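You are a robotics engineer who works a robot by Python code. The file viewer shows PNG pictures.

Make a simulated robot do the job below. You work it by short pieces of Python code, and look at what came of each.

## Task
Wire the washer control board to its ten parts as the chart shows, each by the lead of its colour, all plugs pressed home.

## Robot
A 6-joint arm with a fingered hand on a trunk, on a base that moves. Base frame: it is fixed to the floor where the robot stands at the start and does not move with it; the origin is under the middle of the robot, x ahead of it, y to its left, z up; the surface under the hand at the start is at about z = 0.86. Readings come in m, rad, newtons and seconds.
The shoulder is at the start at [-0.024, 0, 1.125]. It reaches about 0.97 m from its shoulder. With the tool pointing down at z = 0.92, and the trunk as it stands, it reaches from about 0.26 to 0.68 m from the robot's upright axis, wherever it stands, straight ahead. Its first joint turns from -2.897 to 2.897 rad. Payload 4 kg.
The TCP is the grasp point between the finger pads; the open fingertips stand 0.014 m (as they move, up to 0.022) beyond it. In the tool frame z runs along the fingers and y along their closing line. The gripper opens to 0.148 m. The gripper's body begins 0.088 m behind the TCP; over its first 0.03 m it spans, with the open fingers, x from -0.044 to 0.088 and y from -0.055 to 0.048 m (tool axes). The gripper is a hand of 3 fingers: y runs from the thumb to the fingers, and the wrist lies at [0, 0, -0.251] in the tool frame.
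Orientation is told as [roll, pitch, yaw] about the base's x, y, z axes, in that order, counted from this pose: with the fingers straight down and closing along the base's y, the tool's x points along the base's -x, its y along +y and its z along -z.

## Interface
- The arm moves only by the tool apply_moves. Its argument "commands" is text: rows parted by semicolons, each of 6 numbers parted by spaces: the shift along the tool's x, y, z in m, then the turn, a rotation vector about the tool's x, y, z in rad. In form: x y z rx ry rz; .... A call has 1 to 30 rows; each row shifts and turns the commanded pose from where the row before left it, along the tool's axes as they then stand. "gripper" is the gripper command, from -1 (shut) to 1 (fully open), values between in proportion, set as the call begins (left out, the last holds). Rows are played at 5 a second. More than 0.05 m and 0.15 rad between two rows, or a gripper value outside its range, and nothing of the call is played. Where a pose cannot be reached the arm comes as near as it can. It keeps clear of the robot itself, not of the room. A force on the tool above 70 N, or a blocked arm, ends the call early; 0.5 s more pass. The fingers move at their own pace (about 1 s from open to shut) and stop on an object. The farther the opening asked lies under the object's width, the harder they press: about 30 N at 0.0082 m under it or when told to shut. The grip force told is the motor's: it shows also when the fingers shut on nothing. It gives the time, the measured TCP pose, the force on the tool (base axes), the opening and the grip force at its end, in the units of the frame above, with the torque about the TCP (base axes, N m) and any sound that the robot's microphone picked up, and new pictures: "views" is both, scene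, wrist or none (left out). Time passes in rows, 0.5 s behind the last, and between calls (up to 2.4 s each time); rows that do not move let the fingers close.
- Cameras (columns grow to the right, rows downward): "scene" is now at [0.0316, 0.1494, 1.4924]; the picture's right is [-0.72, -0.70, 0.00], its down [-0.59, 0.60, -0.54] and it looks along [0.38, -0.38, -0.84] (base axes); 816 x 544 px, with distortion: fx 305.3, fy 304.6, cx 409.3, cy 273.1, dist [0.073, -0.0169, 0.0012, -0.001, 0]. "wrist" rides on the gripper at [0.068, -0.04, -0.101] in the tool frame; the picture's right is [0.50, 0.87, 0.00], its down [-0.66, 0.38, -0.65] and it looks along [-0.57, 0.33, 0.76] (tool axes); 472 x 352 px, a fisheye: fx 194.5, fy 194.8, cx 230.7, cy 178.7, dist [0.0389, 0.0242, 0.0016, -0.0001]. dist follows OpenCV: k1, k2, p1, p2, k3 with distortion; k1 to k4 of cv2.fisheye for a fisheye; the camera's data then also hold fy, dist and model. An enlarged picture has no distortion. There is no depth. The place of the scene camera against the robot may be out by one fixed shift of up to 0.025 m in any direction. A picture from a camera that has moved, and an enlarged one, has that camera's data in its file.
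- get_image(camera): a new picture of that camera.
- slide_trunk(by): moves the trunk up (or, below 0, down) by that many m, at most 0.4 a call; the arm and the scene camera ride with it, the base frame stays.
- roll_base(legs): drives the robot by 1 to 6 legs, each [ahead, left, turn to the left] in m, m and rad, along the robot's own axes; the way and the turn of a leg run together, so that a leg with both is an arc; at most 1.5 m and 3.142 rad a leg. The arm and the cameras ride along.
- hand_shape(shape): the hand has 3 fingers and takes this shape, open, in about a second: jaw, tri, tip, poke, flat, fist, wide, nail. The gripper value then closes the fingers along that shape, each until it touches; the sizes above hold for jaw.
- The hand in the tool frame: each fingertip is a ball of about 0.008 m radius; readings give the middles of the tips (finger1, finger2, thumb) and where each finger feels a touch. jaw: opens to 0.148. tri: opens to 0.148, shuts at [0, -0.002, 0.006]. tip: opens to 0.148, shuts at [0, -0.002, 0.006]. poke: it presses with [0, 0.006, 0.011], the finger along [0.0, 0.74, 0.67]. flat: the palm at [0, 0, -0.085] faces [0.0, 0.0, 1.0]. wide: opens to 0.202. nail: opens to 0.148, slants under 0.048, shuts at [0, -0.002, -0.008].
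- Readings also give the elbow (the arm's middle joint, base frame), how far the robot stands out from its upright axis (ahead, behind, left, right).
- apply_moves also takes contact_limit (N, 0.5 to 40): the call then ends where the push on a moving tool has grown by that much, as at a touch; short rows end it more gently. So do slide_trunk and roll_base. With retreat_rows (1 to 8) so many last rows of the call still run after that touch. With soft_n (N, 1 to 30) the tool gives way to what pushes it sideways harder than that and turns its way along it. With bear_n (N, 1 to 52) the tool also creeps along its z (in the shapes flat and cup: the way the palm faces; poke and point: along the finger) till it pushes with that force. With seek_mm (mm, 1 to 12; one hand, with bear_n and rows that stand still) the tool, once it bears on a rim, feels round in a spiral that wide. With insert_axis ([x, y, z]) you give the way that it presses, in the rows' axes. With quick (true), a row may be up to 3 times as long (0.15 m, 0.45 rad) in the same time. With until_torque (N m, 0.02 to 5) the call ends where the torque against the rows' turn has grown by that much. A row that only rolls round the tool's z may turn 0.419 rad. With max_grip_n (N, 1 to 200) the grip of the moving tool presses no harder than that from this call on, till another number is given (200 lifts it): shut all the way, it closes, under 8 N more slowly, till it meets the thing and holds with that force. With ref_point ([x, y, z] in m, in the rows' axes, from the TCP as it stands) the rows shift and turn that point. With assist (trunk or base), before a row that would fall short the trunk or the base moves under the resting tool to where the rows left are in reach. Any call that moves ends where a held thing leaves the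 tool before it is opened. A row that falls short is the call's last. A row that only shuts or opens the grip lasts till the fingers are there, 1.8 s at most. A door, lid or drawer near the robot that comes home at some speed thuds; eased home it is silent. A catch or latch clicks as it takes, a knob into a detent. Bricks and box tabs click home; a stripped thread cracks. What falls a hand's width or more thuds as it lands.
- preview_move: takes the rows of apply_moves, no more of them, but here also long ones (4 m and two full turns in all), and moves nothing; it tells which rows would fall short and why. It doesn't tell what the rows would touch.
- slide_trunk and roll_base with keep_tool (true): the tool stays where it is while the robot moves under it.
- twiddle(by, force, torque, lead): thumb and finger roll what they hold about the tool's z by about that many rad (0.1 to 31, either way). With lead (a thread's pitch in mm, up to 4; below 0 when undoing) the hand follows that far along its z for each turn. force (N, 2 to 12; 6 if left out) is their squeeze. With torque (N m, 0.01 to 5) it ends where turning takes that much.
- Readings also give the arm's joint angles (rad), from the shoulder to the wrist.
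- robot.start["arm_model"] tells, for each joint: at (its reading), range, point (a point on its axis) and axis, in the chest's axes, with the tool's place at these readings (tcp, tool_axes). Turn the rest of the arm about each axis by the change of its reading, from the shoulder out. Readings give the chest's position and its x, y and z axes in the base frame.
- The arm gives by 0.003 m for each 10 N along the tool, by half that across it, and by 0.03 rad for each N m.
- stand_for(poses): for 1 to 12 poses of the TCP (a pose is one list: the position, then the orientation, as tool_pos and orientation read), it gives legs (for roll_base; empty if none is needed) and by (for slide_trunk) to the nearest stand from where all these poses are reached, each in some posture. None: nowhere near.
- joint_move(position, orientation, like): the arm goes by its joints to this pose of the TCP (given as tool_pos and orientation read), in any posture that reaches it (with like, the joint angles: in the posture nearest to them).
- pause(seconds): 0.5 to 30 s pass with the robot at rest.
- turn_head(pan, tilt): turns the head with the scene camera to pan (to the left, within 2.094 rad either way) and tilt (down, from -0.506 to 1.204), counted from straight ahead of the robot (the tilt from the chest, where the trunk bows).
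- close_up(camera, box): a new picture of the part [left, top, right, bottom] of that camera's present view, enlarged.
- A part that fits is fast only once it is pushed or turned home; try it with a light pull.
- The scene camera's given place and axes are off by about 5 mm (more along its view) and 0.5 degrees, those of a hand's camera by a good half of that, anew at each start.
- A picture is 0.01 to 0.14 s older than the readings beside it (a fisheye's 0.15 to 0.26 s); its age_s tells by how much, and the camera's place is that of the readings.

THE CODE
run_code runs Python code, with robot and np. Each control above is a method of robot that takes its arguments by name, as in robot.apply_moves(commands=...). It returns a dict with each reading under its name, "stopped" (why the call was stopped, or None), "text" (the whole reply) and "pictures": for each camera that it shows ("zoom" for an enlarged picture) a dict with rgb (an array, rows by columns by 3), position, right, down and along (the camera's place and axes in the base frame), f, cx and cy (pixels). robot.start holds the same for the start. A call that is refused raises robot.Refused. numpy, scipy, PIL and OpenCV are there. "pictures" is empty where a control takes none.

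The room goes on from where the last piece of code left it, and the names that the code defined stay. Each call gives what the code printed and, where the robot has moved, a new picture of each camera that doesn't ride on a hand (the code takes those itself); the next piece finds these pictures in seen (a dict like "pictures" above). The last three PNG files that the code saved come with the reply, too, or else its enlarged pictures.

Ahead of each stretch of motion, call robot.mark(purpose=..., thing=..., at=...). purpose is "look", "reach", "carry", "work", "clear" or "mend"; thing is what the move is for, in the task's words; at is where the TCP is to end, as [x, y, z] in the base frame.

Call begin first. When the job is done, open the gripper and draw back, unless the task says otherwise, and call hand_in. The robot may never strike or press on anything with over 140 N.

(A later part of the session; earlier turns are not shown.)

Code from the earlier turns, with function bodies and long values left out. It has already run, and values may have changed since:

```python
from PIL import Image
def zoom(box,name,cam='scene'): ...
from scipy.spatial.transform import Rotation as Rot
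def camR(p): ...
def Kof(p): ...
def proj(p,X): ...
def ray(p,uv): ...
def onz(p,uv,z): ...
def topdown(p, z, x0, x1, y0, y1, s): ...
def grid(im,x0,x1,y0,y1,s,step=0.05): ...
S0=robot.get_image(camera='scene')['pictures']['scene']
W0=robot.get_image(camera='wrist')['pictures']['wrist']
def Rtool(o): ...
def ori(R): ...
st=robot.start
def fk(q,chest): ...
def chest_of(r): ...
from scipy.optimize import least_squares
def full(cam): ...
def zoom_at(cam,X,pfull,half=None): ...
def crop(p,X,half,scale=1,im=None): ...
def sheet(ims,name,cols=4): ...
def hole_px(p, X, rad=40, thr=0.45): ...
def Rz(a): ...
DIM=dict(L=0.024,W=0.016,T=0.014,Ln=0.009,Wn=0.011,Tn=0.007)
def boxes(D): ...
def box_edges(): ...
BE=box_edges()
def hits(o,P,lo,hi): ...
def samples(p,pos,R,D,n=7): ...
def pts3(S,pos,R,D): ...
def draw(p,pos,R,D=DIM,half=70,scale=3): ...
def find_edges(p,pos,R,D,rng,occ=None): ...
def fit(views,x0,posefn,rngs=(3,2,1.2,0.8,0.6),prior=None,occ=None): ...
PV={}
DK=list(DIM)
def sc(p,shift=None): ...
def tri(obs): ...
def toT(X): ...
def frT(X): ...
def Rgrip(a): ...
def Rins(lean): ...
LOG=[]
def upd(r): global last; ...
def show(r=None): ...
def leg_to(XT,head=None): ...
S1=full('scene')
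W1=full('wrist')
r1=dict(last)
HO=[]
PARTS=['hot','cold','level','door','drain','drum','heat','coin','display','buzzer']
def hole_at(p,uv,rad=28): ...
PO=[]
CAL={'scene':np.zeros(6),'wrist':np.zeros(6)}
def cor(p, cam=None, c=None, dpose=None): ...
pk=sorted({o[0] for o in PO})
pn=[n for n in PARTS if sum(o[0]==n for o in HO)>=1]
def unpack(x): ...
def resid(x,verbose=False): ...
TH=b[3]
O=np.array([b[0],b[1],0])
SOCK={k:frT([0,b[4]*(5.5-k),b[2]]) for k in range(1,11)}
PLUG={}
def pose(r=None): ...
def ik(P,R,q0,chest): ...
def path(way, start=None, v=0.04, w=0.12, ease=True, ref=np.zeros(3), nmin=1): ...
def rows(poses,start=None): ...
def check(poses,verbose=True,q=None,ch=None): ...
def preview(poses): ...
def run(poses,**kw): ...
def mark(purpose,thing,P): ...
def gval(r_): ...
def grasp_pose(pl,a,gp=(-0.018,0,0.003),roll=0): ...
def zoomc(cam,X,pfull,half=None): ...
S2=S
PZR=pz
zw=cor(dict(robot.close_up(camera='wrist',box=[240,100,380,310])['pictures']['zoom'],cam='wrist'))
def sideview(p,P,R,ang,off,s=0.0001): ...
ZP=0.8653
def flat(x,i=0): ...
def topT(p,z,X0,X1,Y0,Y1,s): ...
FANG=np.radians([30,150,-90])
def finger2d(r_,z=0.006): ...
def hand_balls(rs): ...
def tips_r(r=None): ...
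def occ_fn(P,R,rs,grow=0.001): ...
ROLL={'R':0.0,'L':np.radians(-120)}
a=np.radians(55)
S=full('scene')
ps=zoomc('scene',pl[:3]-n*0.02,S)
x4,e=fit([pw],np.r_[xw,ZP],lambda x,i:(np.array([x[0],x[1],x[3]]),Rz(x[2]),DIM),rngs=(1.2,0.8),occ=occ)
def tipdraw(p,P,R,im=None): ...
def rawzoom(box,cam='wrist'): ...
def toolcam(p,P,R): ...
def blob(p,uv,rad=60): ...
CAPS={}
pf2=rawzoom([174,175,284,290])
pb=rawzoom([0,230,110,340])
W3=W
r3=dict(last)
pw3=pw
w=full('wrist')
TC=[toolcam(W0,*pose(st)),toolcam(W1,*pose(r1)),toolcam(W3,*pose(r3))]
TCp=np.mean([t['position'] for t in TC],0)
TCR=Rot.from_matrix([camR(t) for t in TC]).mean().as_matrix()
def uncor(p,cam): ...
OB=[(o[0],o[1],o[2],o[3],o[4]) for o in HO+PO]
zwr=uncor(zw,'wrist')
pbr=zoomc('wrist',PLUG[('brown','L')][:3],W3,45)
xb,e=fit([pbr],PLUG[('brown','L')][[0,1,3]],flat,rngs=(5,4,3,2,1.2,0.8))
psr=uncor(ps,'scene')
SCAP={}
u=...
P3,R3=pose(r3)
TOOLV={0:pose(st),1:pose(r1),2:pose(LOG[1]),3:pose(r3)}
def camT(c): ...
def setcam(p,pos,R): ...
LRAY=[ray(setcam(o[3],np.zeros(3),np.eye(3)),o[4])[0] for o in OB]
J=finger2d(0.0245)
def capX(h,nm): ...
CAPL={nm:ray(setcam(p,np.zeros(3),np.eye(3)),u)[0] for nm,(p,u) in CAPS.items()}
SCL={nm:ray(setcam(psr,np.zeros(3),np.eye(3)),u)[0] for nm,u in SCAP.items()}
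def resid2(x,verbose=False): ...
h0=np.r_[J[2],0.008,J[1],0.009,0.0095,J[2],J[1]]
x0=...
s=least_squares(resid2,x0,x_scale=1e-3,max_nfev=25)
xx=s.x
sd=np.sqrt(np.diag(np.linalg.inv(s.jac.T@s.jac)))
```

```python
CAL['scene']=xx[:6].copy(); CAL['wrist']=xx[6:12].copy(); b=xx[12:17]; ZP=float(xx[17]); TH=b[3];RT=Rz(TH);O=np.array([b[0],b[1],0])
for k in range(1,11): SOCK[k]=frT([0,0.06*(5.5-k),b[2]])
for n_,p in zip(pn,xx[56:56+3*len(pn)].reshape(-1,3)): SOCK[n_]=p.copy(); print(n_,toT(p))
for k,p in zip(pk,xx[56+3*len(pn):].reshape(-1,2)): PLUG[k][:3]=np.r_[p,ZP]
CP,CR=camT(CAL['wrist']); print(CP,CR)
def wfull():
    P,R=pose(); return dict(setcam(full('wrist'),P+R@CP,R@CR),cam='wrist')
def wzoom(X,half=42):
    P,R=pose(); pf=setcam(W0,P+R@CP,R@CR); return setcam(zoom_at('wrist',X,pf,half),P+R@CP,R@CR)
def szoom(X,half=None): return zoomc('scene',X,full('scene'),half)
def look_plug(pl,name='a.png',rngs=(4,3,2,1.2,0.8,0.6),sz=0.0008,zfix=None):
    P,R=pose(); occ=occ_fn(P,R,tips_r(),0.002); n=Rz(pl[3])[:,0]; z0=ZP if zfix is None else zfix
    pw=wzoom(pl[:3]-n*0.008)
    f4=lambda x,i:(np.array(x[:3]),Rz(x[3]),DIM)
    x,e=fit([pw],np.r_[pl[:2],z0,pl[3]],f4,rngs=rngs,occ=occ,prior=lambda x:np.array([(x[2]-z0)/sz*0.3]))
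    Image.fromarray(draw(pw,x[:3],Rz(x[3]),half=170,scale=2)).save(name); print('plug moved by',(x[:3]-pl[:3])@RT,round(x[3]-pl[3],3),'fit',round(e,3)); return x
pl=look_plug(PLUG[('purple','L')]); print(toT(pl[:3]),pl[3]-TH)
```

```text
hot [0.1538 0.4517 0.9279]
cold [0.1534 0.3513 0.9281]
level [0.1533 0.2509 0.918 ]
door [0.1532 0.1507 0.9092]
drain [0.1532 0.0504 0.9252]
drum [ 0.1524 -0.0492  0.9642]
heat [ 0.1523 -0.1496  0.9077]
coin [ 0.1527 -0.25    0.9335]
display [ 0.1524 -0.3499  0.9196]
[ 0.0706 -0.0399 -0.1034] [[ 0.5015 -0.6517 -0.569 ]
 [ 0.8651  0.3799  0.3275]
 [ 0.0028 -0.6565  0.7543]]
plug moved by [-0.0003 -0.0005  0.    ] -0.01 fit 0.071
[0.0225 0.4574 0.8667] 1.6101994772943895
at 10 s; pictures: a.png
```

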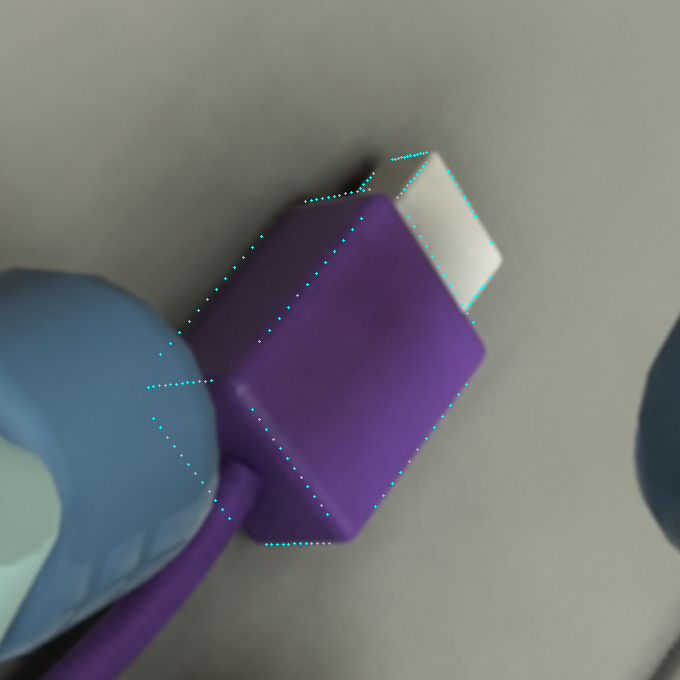

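```python
Pg,Rg=grasp_pose(pl,a,roll=ROLL['L']); n=Rz(pl[3])[:,0]; up=np.array([0,0,1.])
pp=path([(Pg-n*0.004+up*0.008,Rg),(Pg+up*0.004,Rg)],v=0.006,ease=False)+[(Pg+up*d,Rg) for d in (0.002,0.0005,-0.001,-0.0025)]
r=run(pp,contact_limit=2.5); print(r['text']); P,R=pose(); print(P-Pg,[(P+R@t)[2] for t in np.array(r['fingertips'])])
pl2=look_plug(pl,'a.png')
ps=szoom(pl[:3]-n*0.02); Image.fromarray(tipdraw(ps,P,R)).resize((1632,1088),Image.LANCZOS).save('c.png')
```

```text
t 11.9 stop stopped in row 9: the force on the tool changed by as much as was asked; the commanded pose now lies on the row's line, as far along as the tool got T [0.0232 0.4403 0.8817] F [0.2, 0.5, 1.1] M [0.03, 0.01, 0.01] gap 0.0331 gf 0.1
    {'fingertips': [[0.0204, 0.0124, 0.0063], [-0.0214, 0.0124, 0.0058], [0.0, -0.0248, 0.005]], 'touch': [None, None, [-0.0049, -0.0263, 0.0151]], 'joint angles': [0.127, 0.81, 0.0, 1.719, 1.148, 1.117, -1.564], "joints allow a turn about the tool's z of": [4.538, -1.396], 'stopped in row 9': "the force on the tool changed by as much as was asked; the commanded pose now lies on the row's line, as far along as the tool got"}
time_s: 11.9
tool_pos: [0.7122, 0.1322, 0.8817]
orientation: [0.619, 0.788, -1.013]
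wrist_force: [0.2, 0.5, 1.1]
moment: [0.03, 0.01, 0.01]
finger_gap: 0.0331
grip_force: 0.1
shape: jaw
fingertips: [[0.0204, 0.0124, 0.0063], [-0.0214, 0.0124, 0.0058], [0.0, -0.0248, 0.005]]
touch: [-, -, [-0.0049, -0.0263, 0.0151]]
joint angles: [0.127, 0.81, 0.0, 1.719, 1.148, 1.117, -1.564]
elbow: [0.4851, 0.0104, 1.3176]
joints allow a turn about the tool's z of: [4.538, -1.396]
trunk travel left (down, up): [-0.275, 0.042]
robot x, y, heading: [0.2082, 0.122, -0.254]
stands out: [0.546, 0.278, 0.347, 0.26]
chest position: [0.1553, 0.134, 1.1293]
chest axes: [[0.9592, -0.2499, -0.1322], [0.2522, 0.9677, 0.0], [0.1279, -0.0333, 0.9912]]
head pan, tilt: [-0.796, 1.004]
stopped in row 9: the force on the tool changed by as much as was asked; the commanded pose now lies on the row's line, as far along as the tool got
[0.0001 0.0002 0.0005] [np.float64(0.8976178788587901), np.float64(0.8682712174722551), np.float64(0.8686795626709932)]
plug moved by [-0.0008 -0.0015  0.0014] 0.029 fit 0.054
at 12 s; pictures: scene, a.png, c.png
```

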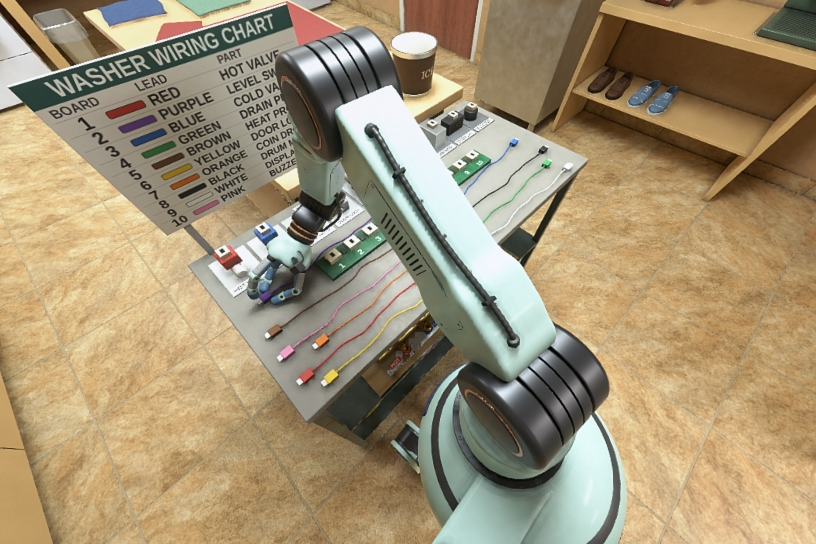

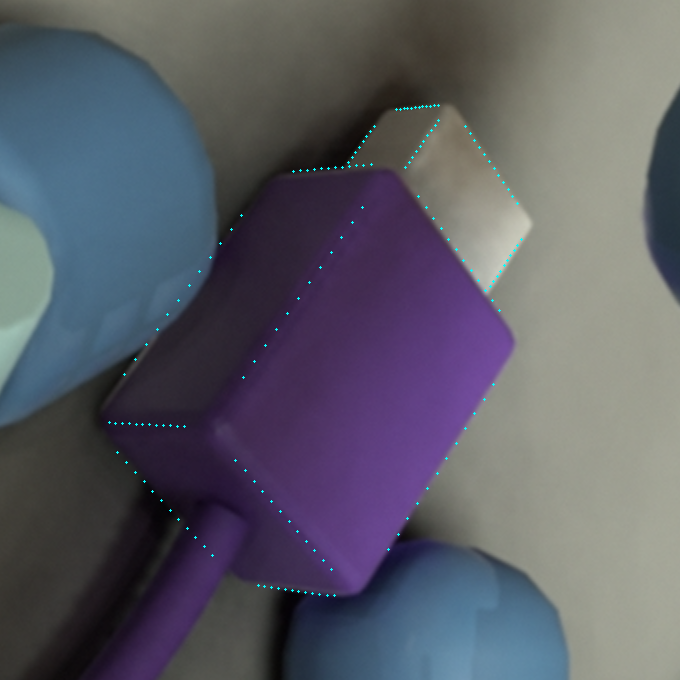

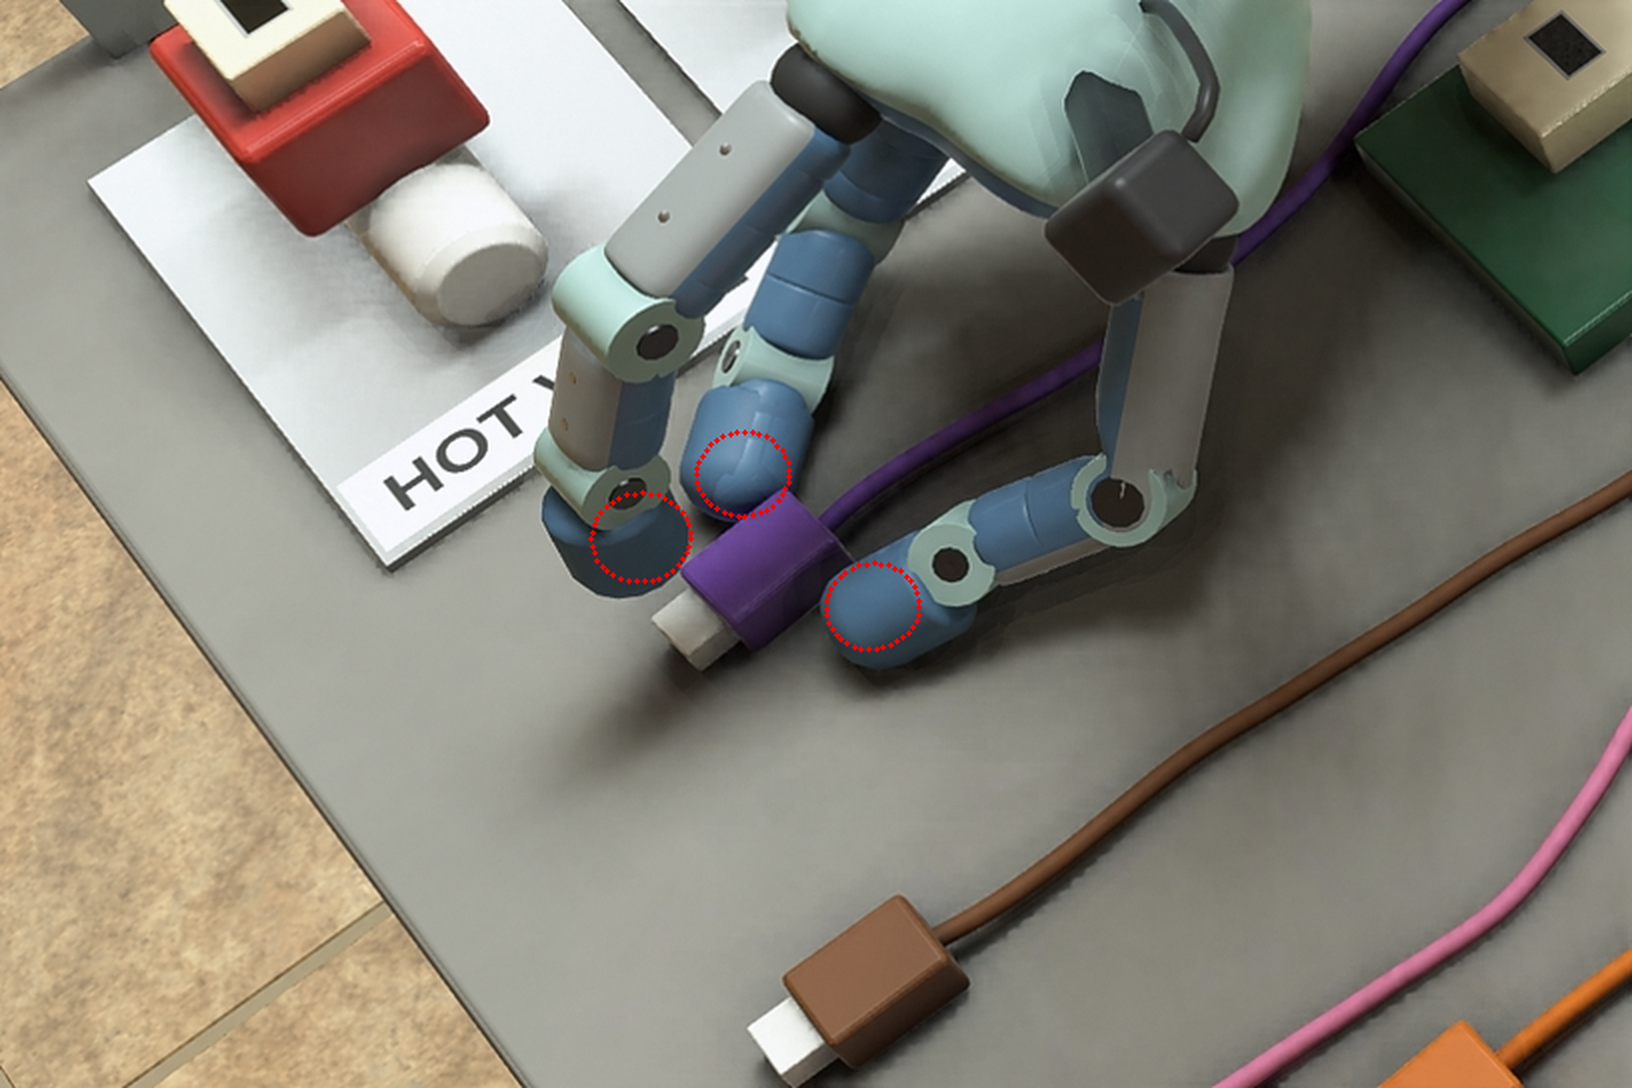

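```python
r=upd(robot.apply_moves(commands='0 0 0 0 0 0; 0 0 0 0 0 0',gripper=-1)); show(); P,R=pose(); print(P-Pg,tips_r(),[(P+R@t)[2] for t in np.array(r['fingertips'])])
pl2=look_plug(pl2,'a.png')
ps=szoom(pl[:3]-n*0.02); Image.fromarray(tipdraw(ps,P,R)).resize((1632,1088),Image.LANCZOS).save('c.png')
```

```text
t 13.2 stop None T [0.0232 0.4403 0.8816] F [1.1, -0.1, 0.2] M [0.04, 0.01, 0.01] gap 0.0152 gf 21.6
    {'mean force': [-0.16, 0.12, 0.25], 'fingertips': [[0.0061, 0.0036, 0.0062], [-0.015, 0.0095, 0.0057], [0.0001, -0.0184, 0.0057]], 'touch': [None, [-0.0125, 0.003, 0.0053], [-0.0029, -0.0123, 0.0059]], 'joint angles': [0.127, 0.81, 0.0, 1.719, 1.148, 1.115, -1.564], "joints allow a turn about the tool's z of": [4.538, -1.396]}
[0.0001 0.0002 0.0004] [0.0071 0.0178 0.0184] [np.float64(0.8838409821385927), np.float64(0.8715869830315794), np.float64(0.8708590791689503)]
plug moved by [-0.0017  0.0007 -0.0005] 0.058 fit 0.035
at 13 s; pictures: scene, a.png, c.png
```

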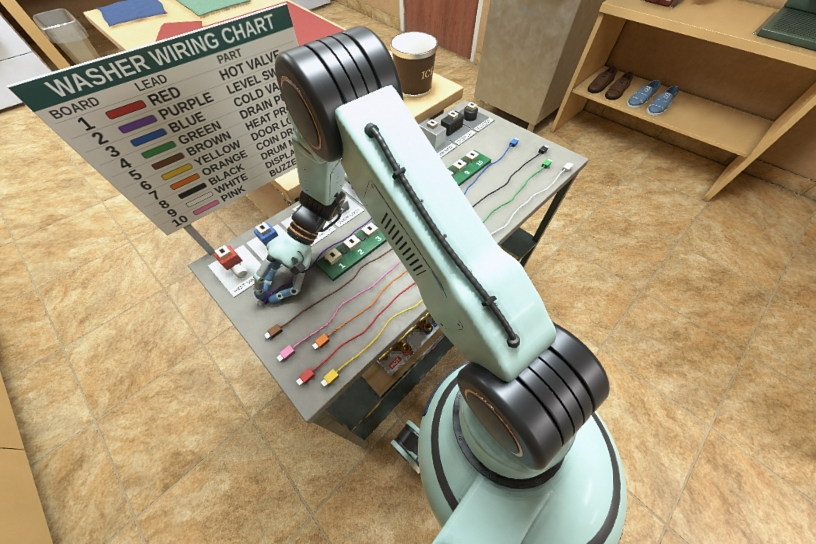

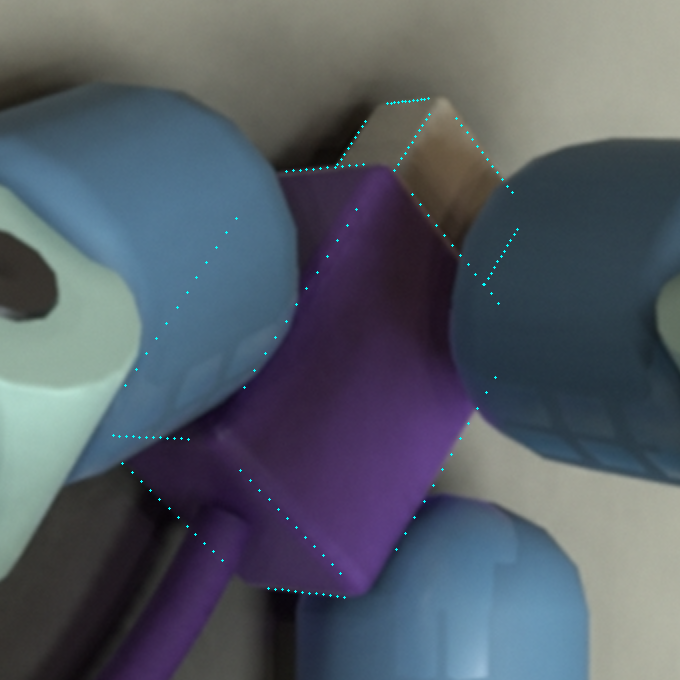

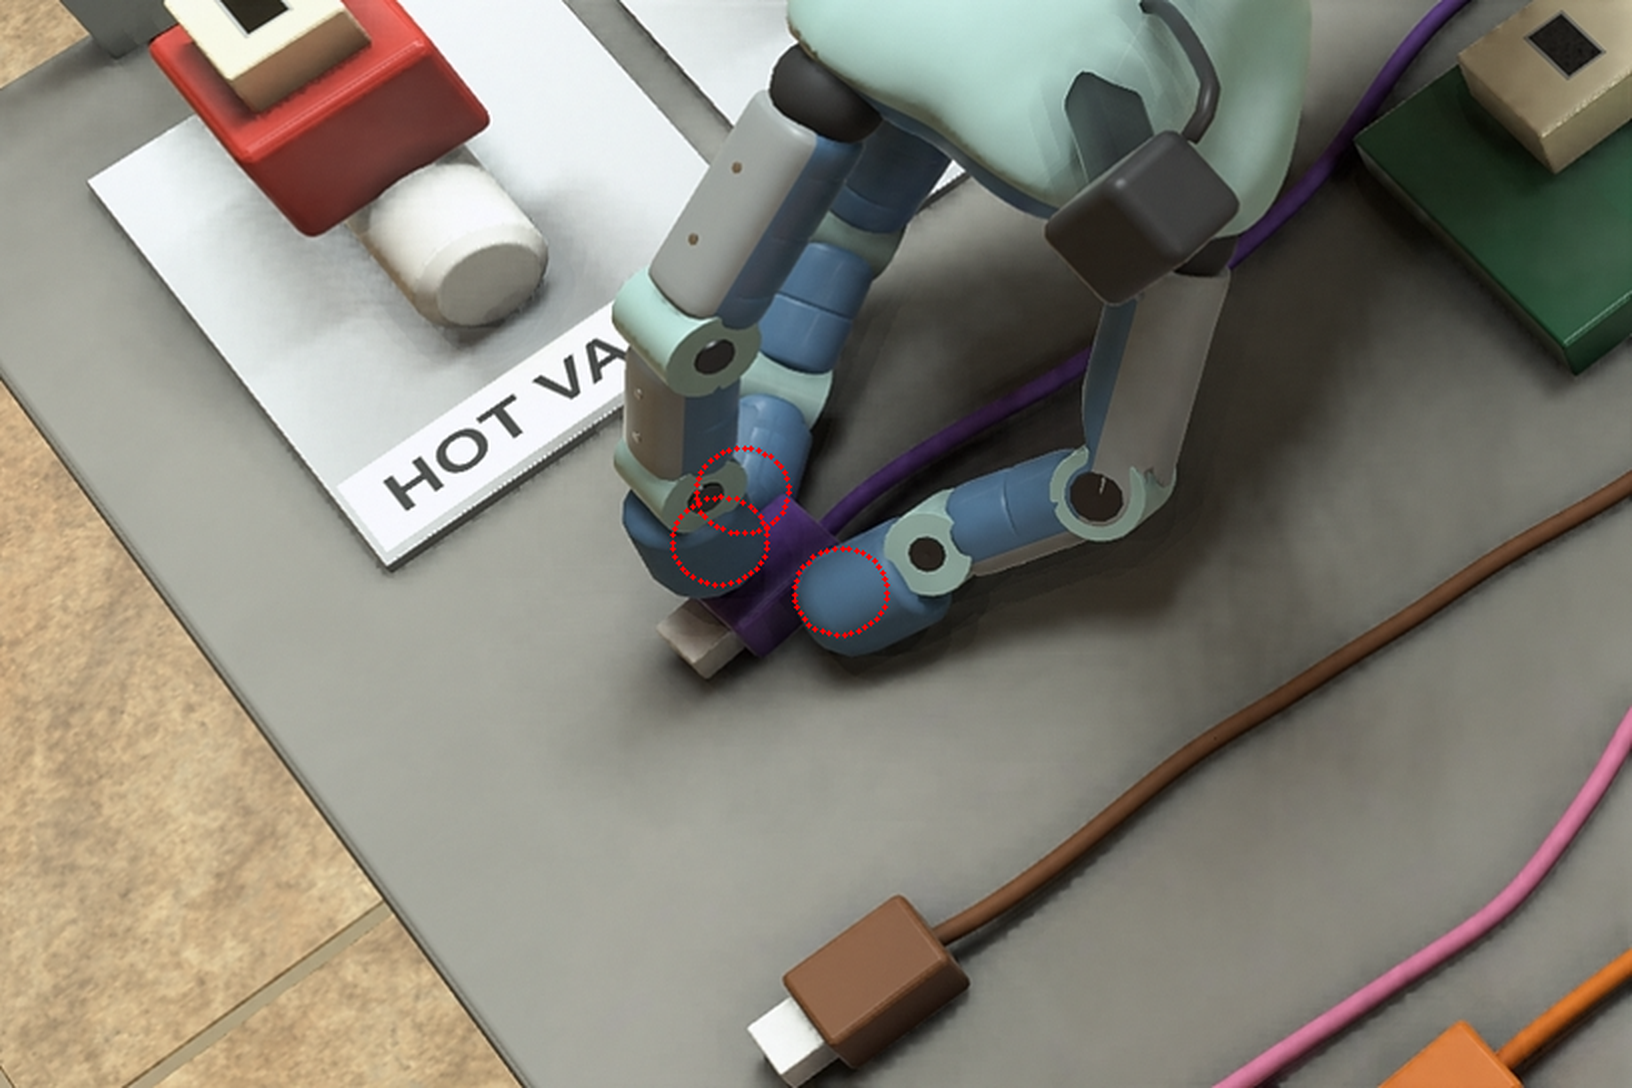

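```python
P,R=pose(); HP=R.T@(pl2[:3]-P); HR=R.T@Rz(pl2[3])   # plug in the tool frame
def look_hand(name='a.png',rngs=(3,2,1.2,0.8,0.6),upd_=True,extra=None,sp=0.002,sr=0.15):
    global HP,HR
    P,R=pose(); occ=occ_fn(P,R,tips_r(),0.0022); pw=wzoom(P+R@(HP-HR[:,0]*0.006),36); V=[pw]+(extra or [])
    piv=np.array([-0.018,0,0.004])
    def f(x,i=0):
        Rh=HR@Rot.from_rotvec(x[3:]).as_matrix(); ph=HP+HR@piv+HR@x[:3]-Rh@piv; return P+R@ph,R@Rh,DIM
    x,e=fit(V,np.zeros(6),f,rngs=rngs,occ=occ,prior=lambda x:np.r_[x[:3]/sp*0.3,x[3:]/sr*0.3])
    pos,Rp,_=f(x); print('in hand shift',x,'fit',round(e,3))
    ims=[draw(pw,pos,Rp,half=220,scale=1.6)]+[draw(p,pos,Rp,half=88,scale=4) for p in V[1:]]
    if name: sheet(ims,name)
    if upd_: HP,HR=R.T@(pos-P),R.T@Rp
    return ims
Pe=frT([0.05,0.695,0.995])
pp=path([(P+up*0.02+n*0.005,R),(frT([0.045,0.54,0.95]),R),(Pe,R)],v=0.03); check(pp); preview(pp)
mark('carry','purple lead',Pe)
r=run(pp); print(tips_r()); look_hand()
ps=szoom(frT([0.05,0.42,0.87]),100); Image.fromarray(ps['rgb']).resize((1632,1088),Image.LANCZOS).save('c.png')
```

```text
n 12 ikerr 0.0000 max dq [0.06 0.04 0.   0.03 0.02 0.03 0.05] end q [-0.34  0.7   0.    1.51  1.23  0.93 -1.09] min|q6| 0.93
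preview: every row is in reach
fingertips at the last pose, as now bent (base frame): [[0.807, 0.379, 1.0], [0.819, 0.367, 0.987], [0.788, 0.374, 0.986]]
t 14.3 stop stopped in row 4: the held thing left the tool; the commanded pose is now the measured one T [0.0229 0.4482 0.9063] F [-0.3, 0.1, 0.5] M [-0.02, 0.03, 0.03] gap 0.0002 gf 13.0
    {'fingertips': [[-0.0118, -0.0046, -0.0042], [-0.0038, 0.0068, 0.0059], [-0.0001, -0.0063, 0.0072]], 'joint angles': [0.112, 0.756, 0.0, 1.74, 1.145, 1.122, -1.525], "joints allow a turn about the tool's z of": [4.538, -1.396], 'stopped in row 4': 'the held thing left the tool; the commanded pose is now the measured one'}
[0.0127 0.0078 0.0063]
in hand shift [-0.0009 -0.0005 -0.0001  0.0266 -0.2536 -0.012 ] fit 0.093
at 15 s; pictures: scene, a.png, c.png
```

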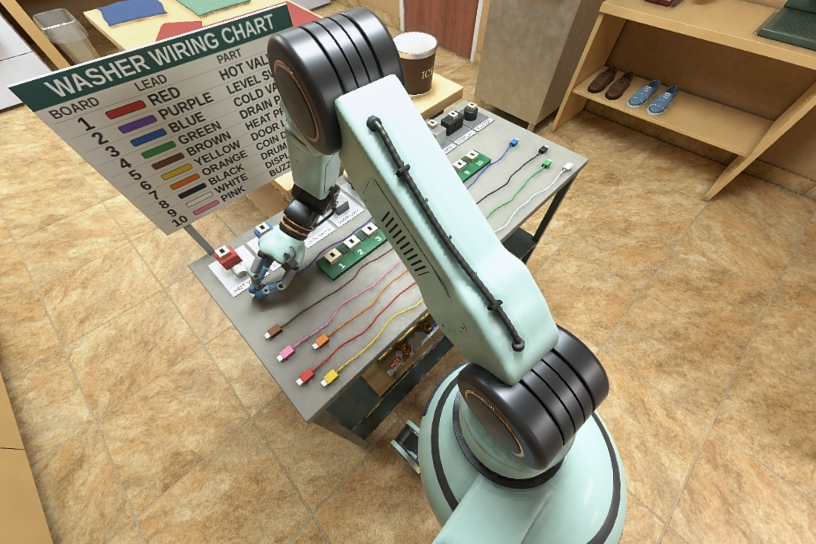

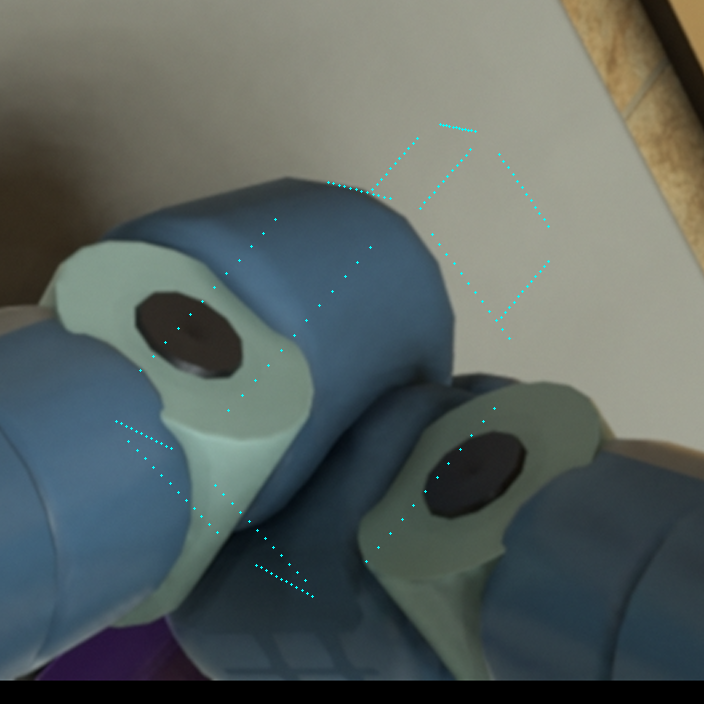

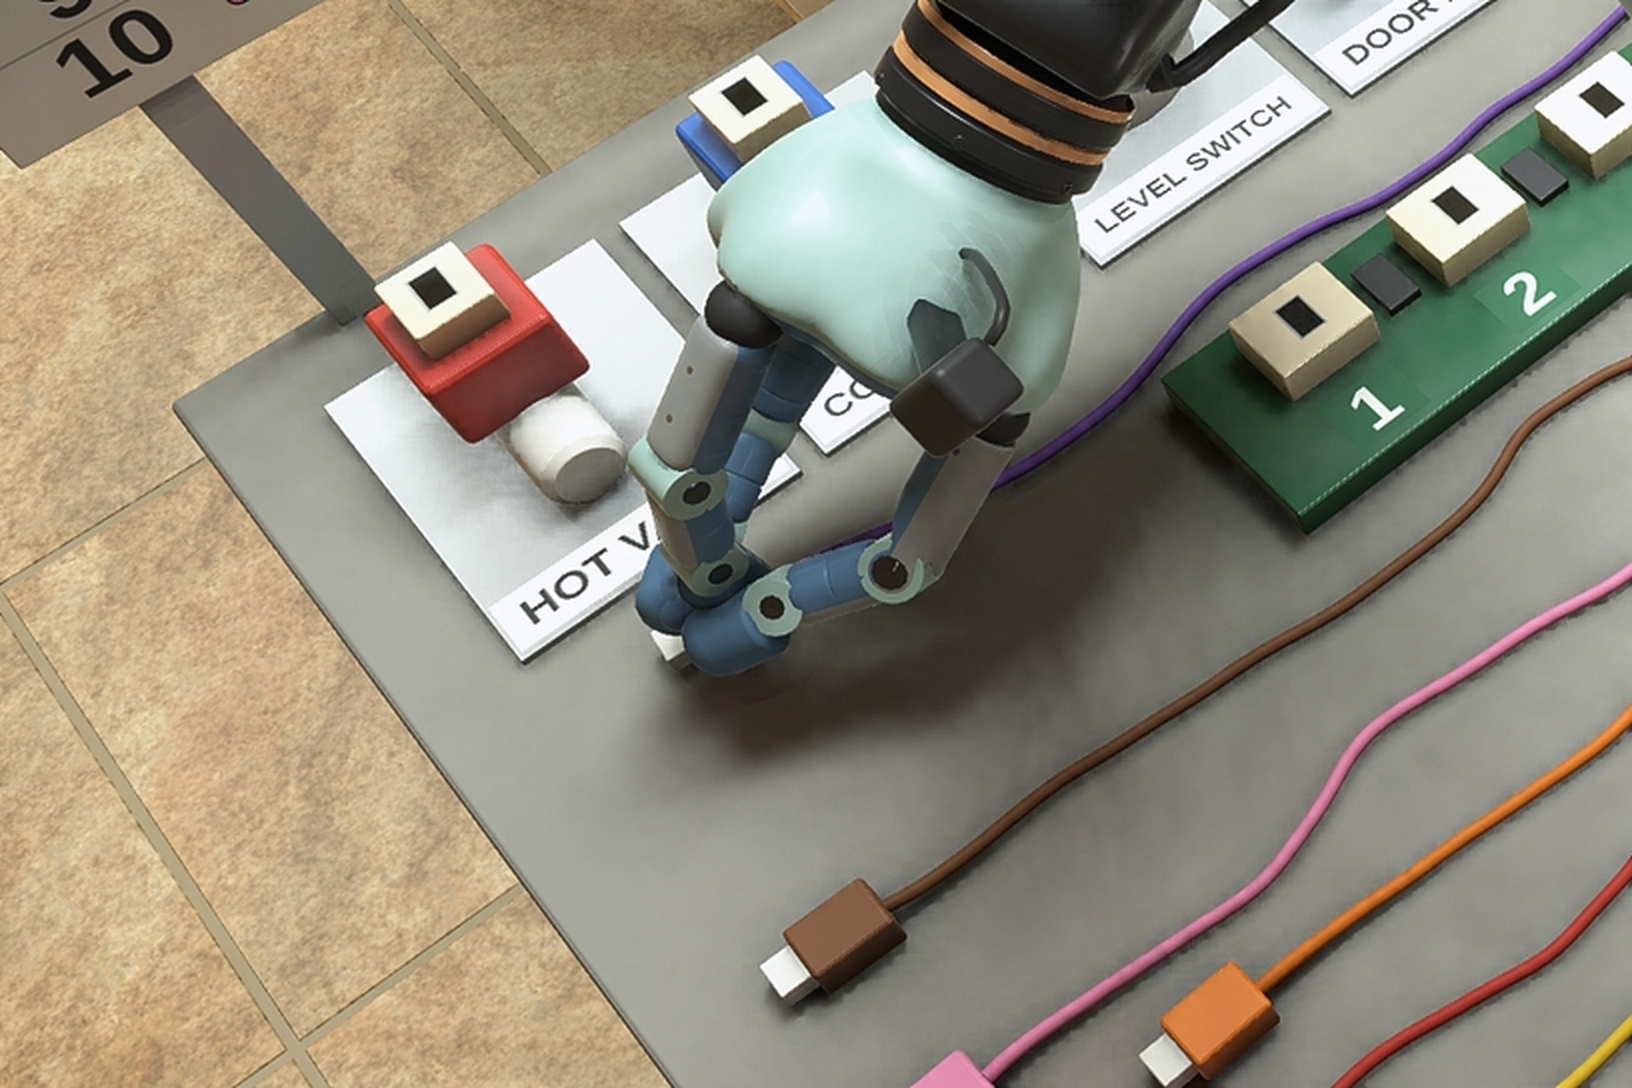

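```python
print(LOG[-2]['text']); print(LOG[-1]['text'])
Ph=Pg-n*0.022+up*0.02
mark('mend','purple lead, left plug',Ph)
r=run(path([(Ph,Rg)],v=0.015),gripper=gval(0.0245)); print(tips_r())
Wf=wfull(); Image.fromarray(Wf['rgb']).resize((944,704),Image.LANCZOS).save('b.png')
pl3=look_plug(pl2,'a.png',rngs=(6,5,4,3,2,1.2,0.8))
ps=szoom(pl[:3]-n*0.02); Image.fromarray(ps['rgb']).resize((1632,1088),Image.LANCZOS).save('c.png')
```

```text
time_s: 13.2
tool_pos: [0.7122, 0.1322, 0.8816]
orientation: [0.62, 0.788, -1.011]
wrist_force: [1.1, -0.1, 0.2]
mean force: [-0.16, 0.12, 0.25]
moment: [0.04, 0.01, 0.01]
finger_gap: 0.0152
grip_force: 21.6
shape: jaw
fingertips: [[0.0061, 0.0036, 0.0062], [-0.015, 0.0095, 0.0057], [0.0001, -0.0184, 0.0057]]
touch: [-, [-0.0125, 0.003, 0.0053], [-0.0029, -0.0123, 0.0059]]
joint angles: [0.127, 0.81, 0.0, 1.719, 1.148, 1.115, -1.564]
elbow: [0.4851, 0.0104, 1.3176]
joints allow a turn about the tool's z of: [4.538, -1.396]
trunk travel left (down, up): [-0.275, 0.042]
robot x, y, heading: [0.2082, 0.122, -0.254]
stands out: [0.545, 0.278, 0.347, 0.26]
chest position: [0.1553, 0.134, 1.1293]
chest axes: [[0.9592, -0.2499, -0.1322], [0.2522, 0.9677, 0.0], [0.128, -0.0333, 0.9912]]
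head pan, tilt: [-0.796, 1.004]
time_s: 14.3
tool_pos: [0.714, 0.1399, 0.9063]
orientation: [0.621, 0.79, -1.01]
wrist_force: [-0.3, 0.1, 0.5]
moment: [-0.02, 0.03, 0.03]
finger_gap: 0.0002
grip_force: 13.0
shape: jaw
fingertips: [[-0.0118, -0.0046, -0.0042], [-0.0038, 0.0068, 0.0059], [-0.0001, -0.0063, 0.0072]]
joint angles: [0.112, 0.756, 0.0, 1.74, 1.145, 1.122, -1.525]
elbow: [0.479, 0.015, 1.3331]
joints allow a turn about the tool's z of: [4.538, -1.396]
trunk travel left (down, up): [-0.275, 0.042]
robot x, y, heading: [0.2082, 0.1218, -0.254]
stands out: [0.545, 0.278, 0.346, 0.26]
chest position: [0.1556, 0.1329, 1.1299]
chest axes: [[0.9592, -0.2498, -0.1325], [0.2521, 0.9677, 0.001], [0.128, -0.0344, 0.9912]]
head pan, tilt: [-0.798, 1.004]
stopped in row 4: the held thing left the tool; the commanded pose is now the measured one
t 16.2 stop None T [0.0216 0.42   0.9018] F [-0.6, 0.1, 0.3] M [-0.04, 0.02, -0.01] gap 0.0335 gf 0.1
    {'fingertips': [[0.0208, 0.0124, 0.0057], [-0.0208, 0.0122, 0.0063], [0.0, -0.0242, 0.0061]], 'joint angles': [0.168, 0.771, 0.0, 1.721, 1.105, 1.152, -1.539], "joints allow a turn about the tool's z of": [4.538, -1.396]}
[0.0242 0.0241 0.0242]
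plug moved by [ 0.0141  0.0021 -0.0009] -0.62 fit 0.086
at 16 s; pictures: scene, b.png, a.png, c.png
```

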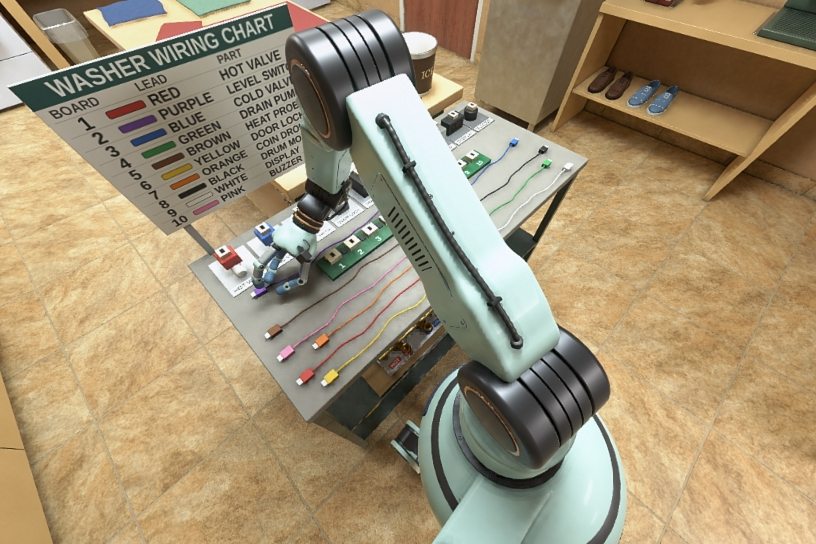

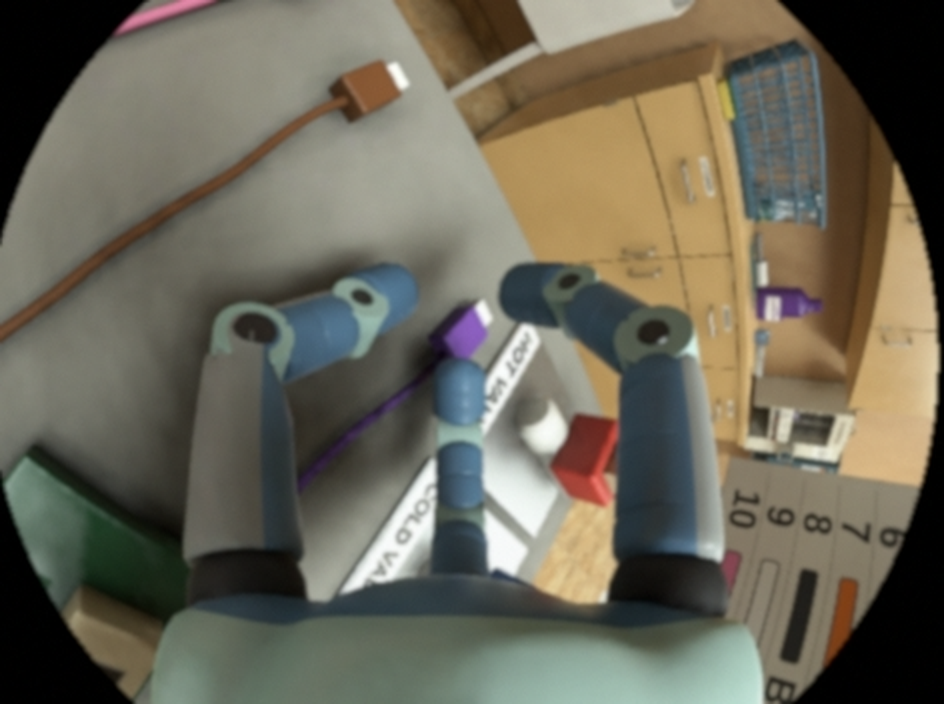

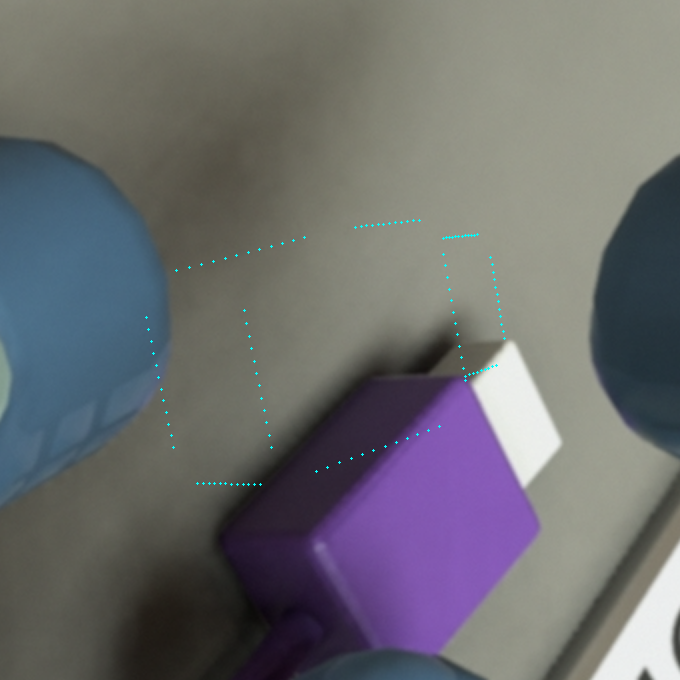

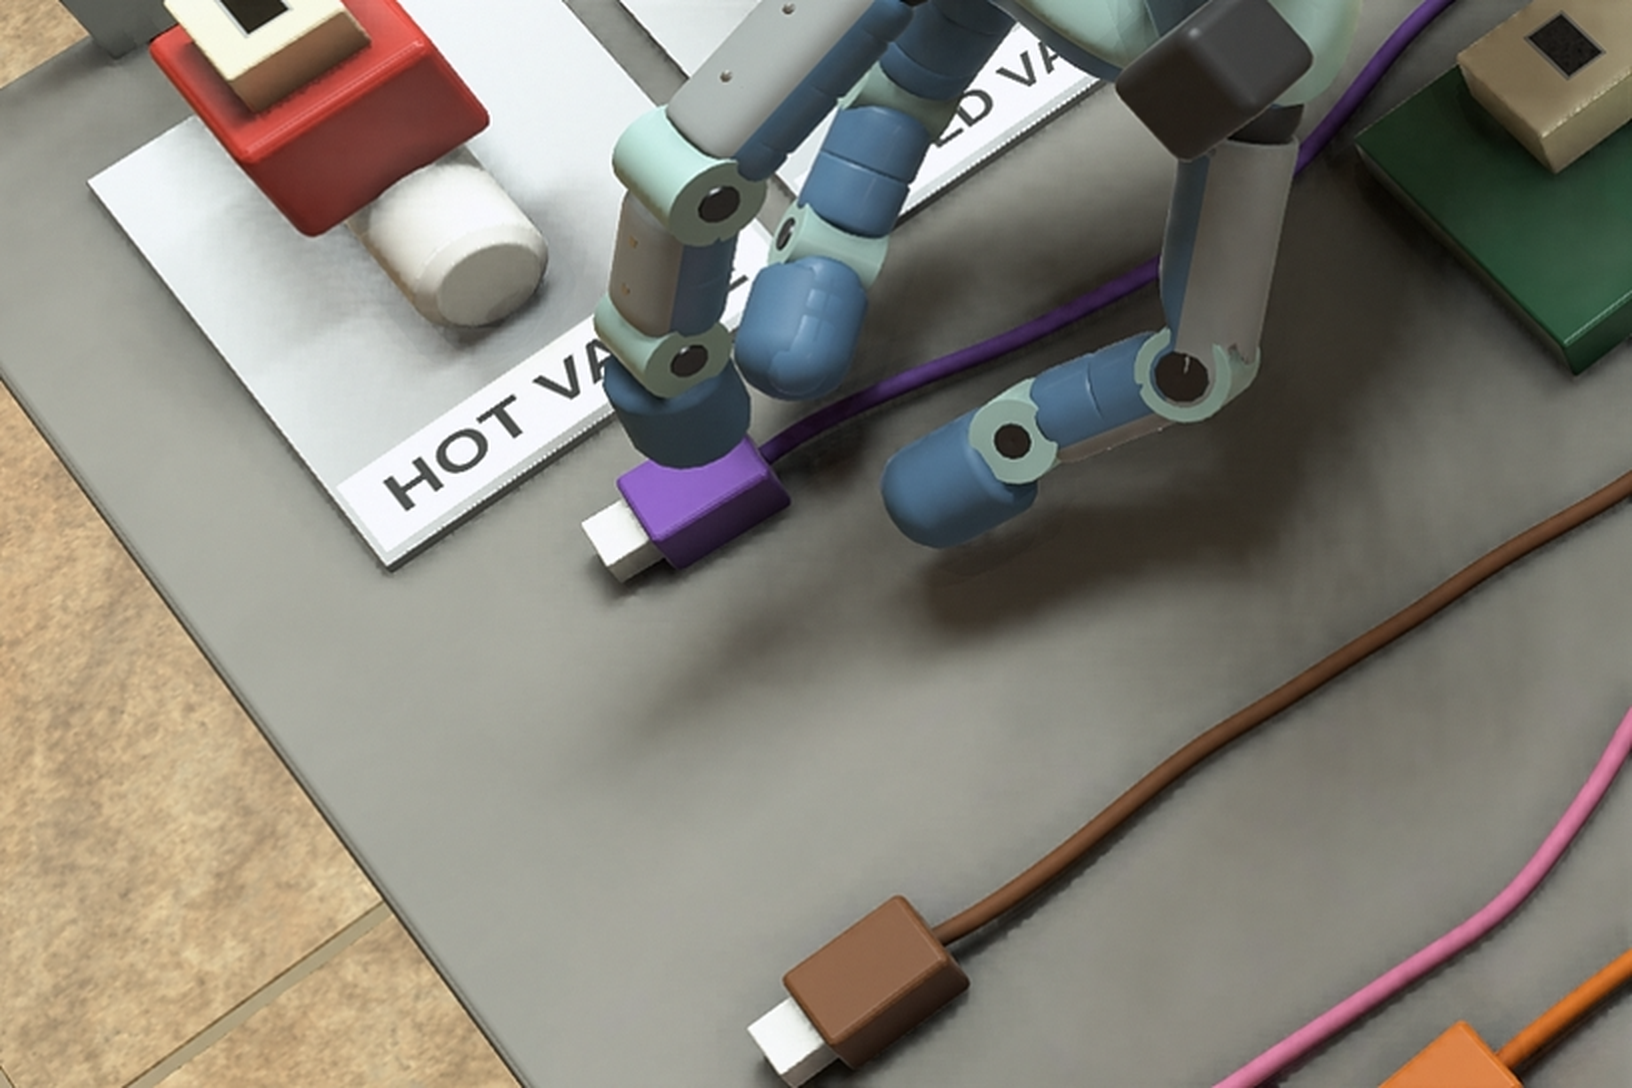

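```python
def relocate(p,uv,yaw0,occ=None,span=0.45):
    c=onz(p,uv,ZP+0.0062)[0]; best=None
    for dy in np.linspace(-span,span,5):
        yaw=yaw0+dy; pos=c+Rz(yaw)[:,0]*0.0117
        x,e=fit([p],[pos[0],pos[1],yaw],flat,occ=occ,rngs=(2.5,1.5,1,0.7))
        S_,q,nn,w=find_edges(p,*flat(x),0.5,occ); d=abs(((proj(p,pts3(S_,*flat(x)))-q)*nn).sum(1)*w); sc_=((w>0)*(d<0.25)*w/w.max()).sum()
        if best is None or sc_>best[0]: best=(sc_,x,e)
    return np.r_[best[1][:2],ZP,best[1][2]]
P,R=pose(); occ=occ_fn(P,R,tips_r(),0.002)
pl=relocate(ps,(700/2,485/2),TH+np.pi/2-0.1,occ); print(toT(pl[:3]),pl[3]-TH)
pl=look_plug(pl,'a.png',rngs=(3,2,1.2,0.8,0.6)); print(toT(pl[:3]),pl[3]-TH)
# sizes as the close hand camera sees them
views=[pw3,pbr]
x0=np.r_[[DIM[k] for k in DK],x4[[0,1,3,2]],xb[:2],ZP,xb[2]]
oc3=occ_fn(P3,R3,[0.0245]*3,0.002)
x,e=fit(views,x0,lambda x,i:(x[6+4*i:9+4*i],Rz(x[9+4*i]),dict(zip(DK,x[:6]))),rngs=(0.8,0.6),occ=oc3,prior=lambda x:np.r_[(x[8]-0.8654)/0.0003,(x[12]-0.8654)/0.0003,(x[:6]-x0[:6])/0.005]*0.3); print(dict(zip(DK,x[:6].round(4))),e)
```

```text
[0.0489 0.4581 0.8667] 1.4575097810027282
plug moved by [-0.004  -0.0047  0.0031] -0.012 fit 0.06
[0.0449 0.4534 0.8698] 1.4456344195972353
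{'L': np.float64(0.0225), 'W': np.float64(0.0172), 'T': np.float64(0.0124), 'Ln': np.float64(0.0092), 'Wn': np.float64(0.0114), 'Tn': np.float64(0.0072)} 0.049003203356935296
at 16 s; pictures: a.png
```

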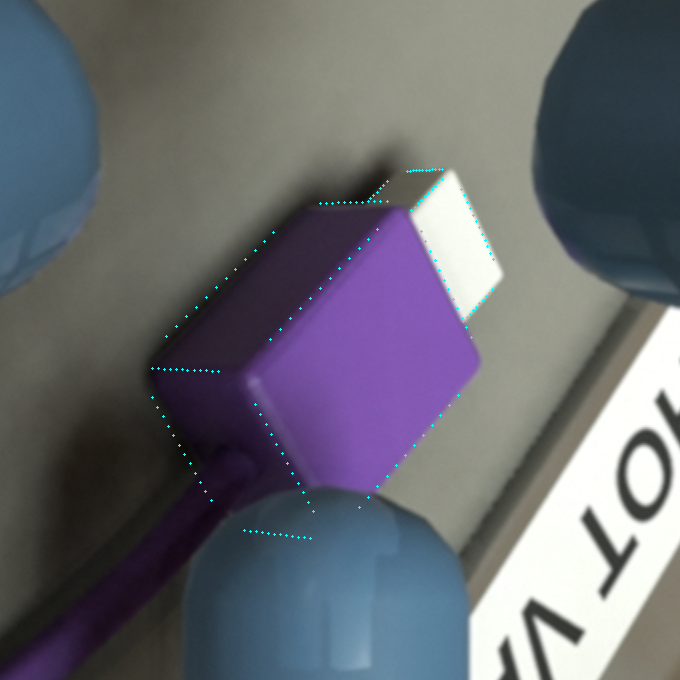

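```python
def samples(p,pos,R,D,n=7):
    o=R.T@(p['position']-pos); B=boxes(D); out=[]
    for bi,(lo,hi) in enumerate(B):
        for a_,b_,n0,n1 in BE:
            mid=lo+(a_+b_)/2*(hi-lo); v=o-mid; v/=np.linalg.norm(v)
            f0,f1=n0@v,n1@v
            if f0<=0.0 and f1<=0.0: continue
            sil=not(f0>0.0 and f1>0.0)
            if not sil and min(f0,f1)<0.15: continue
            if sil:
                m=np.cross(b_-a_,v); m/=np.linalg.norm(m); m*=np.sign(m@(n0+n1))
            else: m=(n0+n1)/np.sqrt(2)
            ts=np.linspace(0.16,0.84,n); U=a_+(b_-a_)*ts[:,None]; P=lo+U*(hi-lo)
            ok=~hits(o,P+v*2e-4,*B[1-bi])
            if bi==1 and a_[0]==0 and b_[0]==0: continue
            for u in U[ok]: out.append((bi,u,b_-a_,sil,m-n0-n1))
    return out
def pts3(S,pos,R,D):
    B=boxes(D); rho=(D['rb'],D['rn'])
    return pos+np.array([B[s[0]][0]+s[1]*(B[s[0]][1]-B[s[0]][0])+s[4]*rho[s[0]] for s in S])@R.T
DIM.update(L=0.024,W=0.018,T=0.013,Ln=0.009,Wn=0.012,Tn=0.007,rb=0.0012,rn=0.0003); DK=list(DIM)
pw4=wzoom(pl[:3]-Rz(pl[3])[:,0]*0.008); P4,R4=pose()
def recam(p,P,R): return setcam(p,P+R@CP,R@CR)
keys=[k for k in PV if k[0] not in('white',) and k!=('purple','R')]
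views=[cor(PV[k][0],'scene') for k in keys]+[recam(pw3,P3,R3),recam(pbr,P3,R3),pw4]
inits=[PLUG[k][[0,1,3]] for k in keys]+[PLUG[('purple','L')][[0,1,3]],PLUG[('brown','L')][[0,1,3]],pl[[0,1,3]]+[0.003,0.003,0]]
oc4=occ_fn(P4,R4,[0.0245]*3,0.002); oc=lambda p,X: oc4(p,X) if p is pw4 else oc3(p,X) if p.get('cam')=='wrist' else np.zeros(len(X),bool)
inits=[fit([v],i,flat,occ=oc,rngs=(4,3,2,1.2,0.8))[0] for v,i in zip(views,inits)]
x0=np.r_[[DIM[k] for k in DK],np.concatenate(inits)]
x,e=fit(views,x0,lambda x,i:(np.array([x[8+3*i],x[9+3*i],ZP]),Rz(x[10+3*i]),dict(zip(DK,x[:8]))),rngs=(0.8,0.6),occ=oc); print(dict(zip(DK,x[:8].round(5))),e)
DIM.update(dict(zip(DK,map(float,x[:8])))); DIM['rn']=max(DIM['rn'],0)
def look_plug(pl,name='a.png',rngs=(4,3,2,1.2,0.8,0.6),z=None):
    P,R=pose(); occ=occ_fn(P,R,tips_r(),0.002); n=Rz(pl[3])[:,0]; z0=ZP if z is None else z
    pw=wzoom(pl[:3]-n*0.008)
    x,e=fit([pw],pl[[0,1,3]],lambda x,i:(np.r_[x[:2],z0],Rz(x[2]),DIM),rngs=rngs,occ=occ); x=np.r_[x[:2],z0,x[2]]
    xf,ef=fit([pw],x,lambda x,i:(x[:3],Rz(x[3]),DIM),rngs=(0.8,0.6),occ=occ)
    Image.fromarray(draw(pw,x[:3],Rz(x[3]),half=170,scale=2)).save(name); print('plug moved by',(x[:3]-pl[:3])@RT,round(x[3]-pl[3],3),'fit',round(e,3),'free dz',round(xf[2]-z0,4),round(ef,3)); return x
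pl=look_plug(np.r_[inits[-1][:2],ZP,inits[-1][2]]); print(toT(pl[:3]),pl[3]-TH)
```

```text
{'L': np.float64(0.02381), 'W': np.float64(0.01773), 'T': np.float64(0.01264), 'Ln': np.float64(0.00881), 'Wn': np.float64(0.01134), 'Tn': np.float64(0.00614), 'rb': np.float64(0.0009), 'rn': np.float64(-0.00078)} 0.061602496138219644
plug moved by [0.     0.0001 0.    ] 0.016 fit 0.116 free dz 0.0056 0.077
[0.0471 0.4562 0.8667] 1.4695663692972567
at 16 s; pictures: a.png
```

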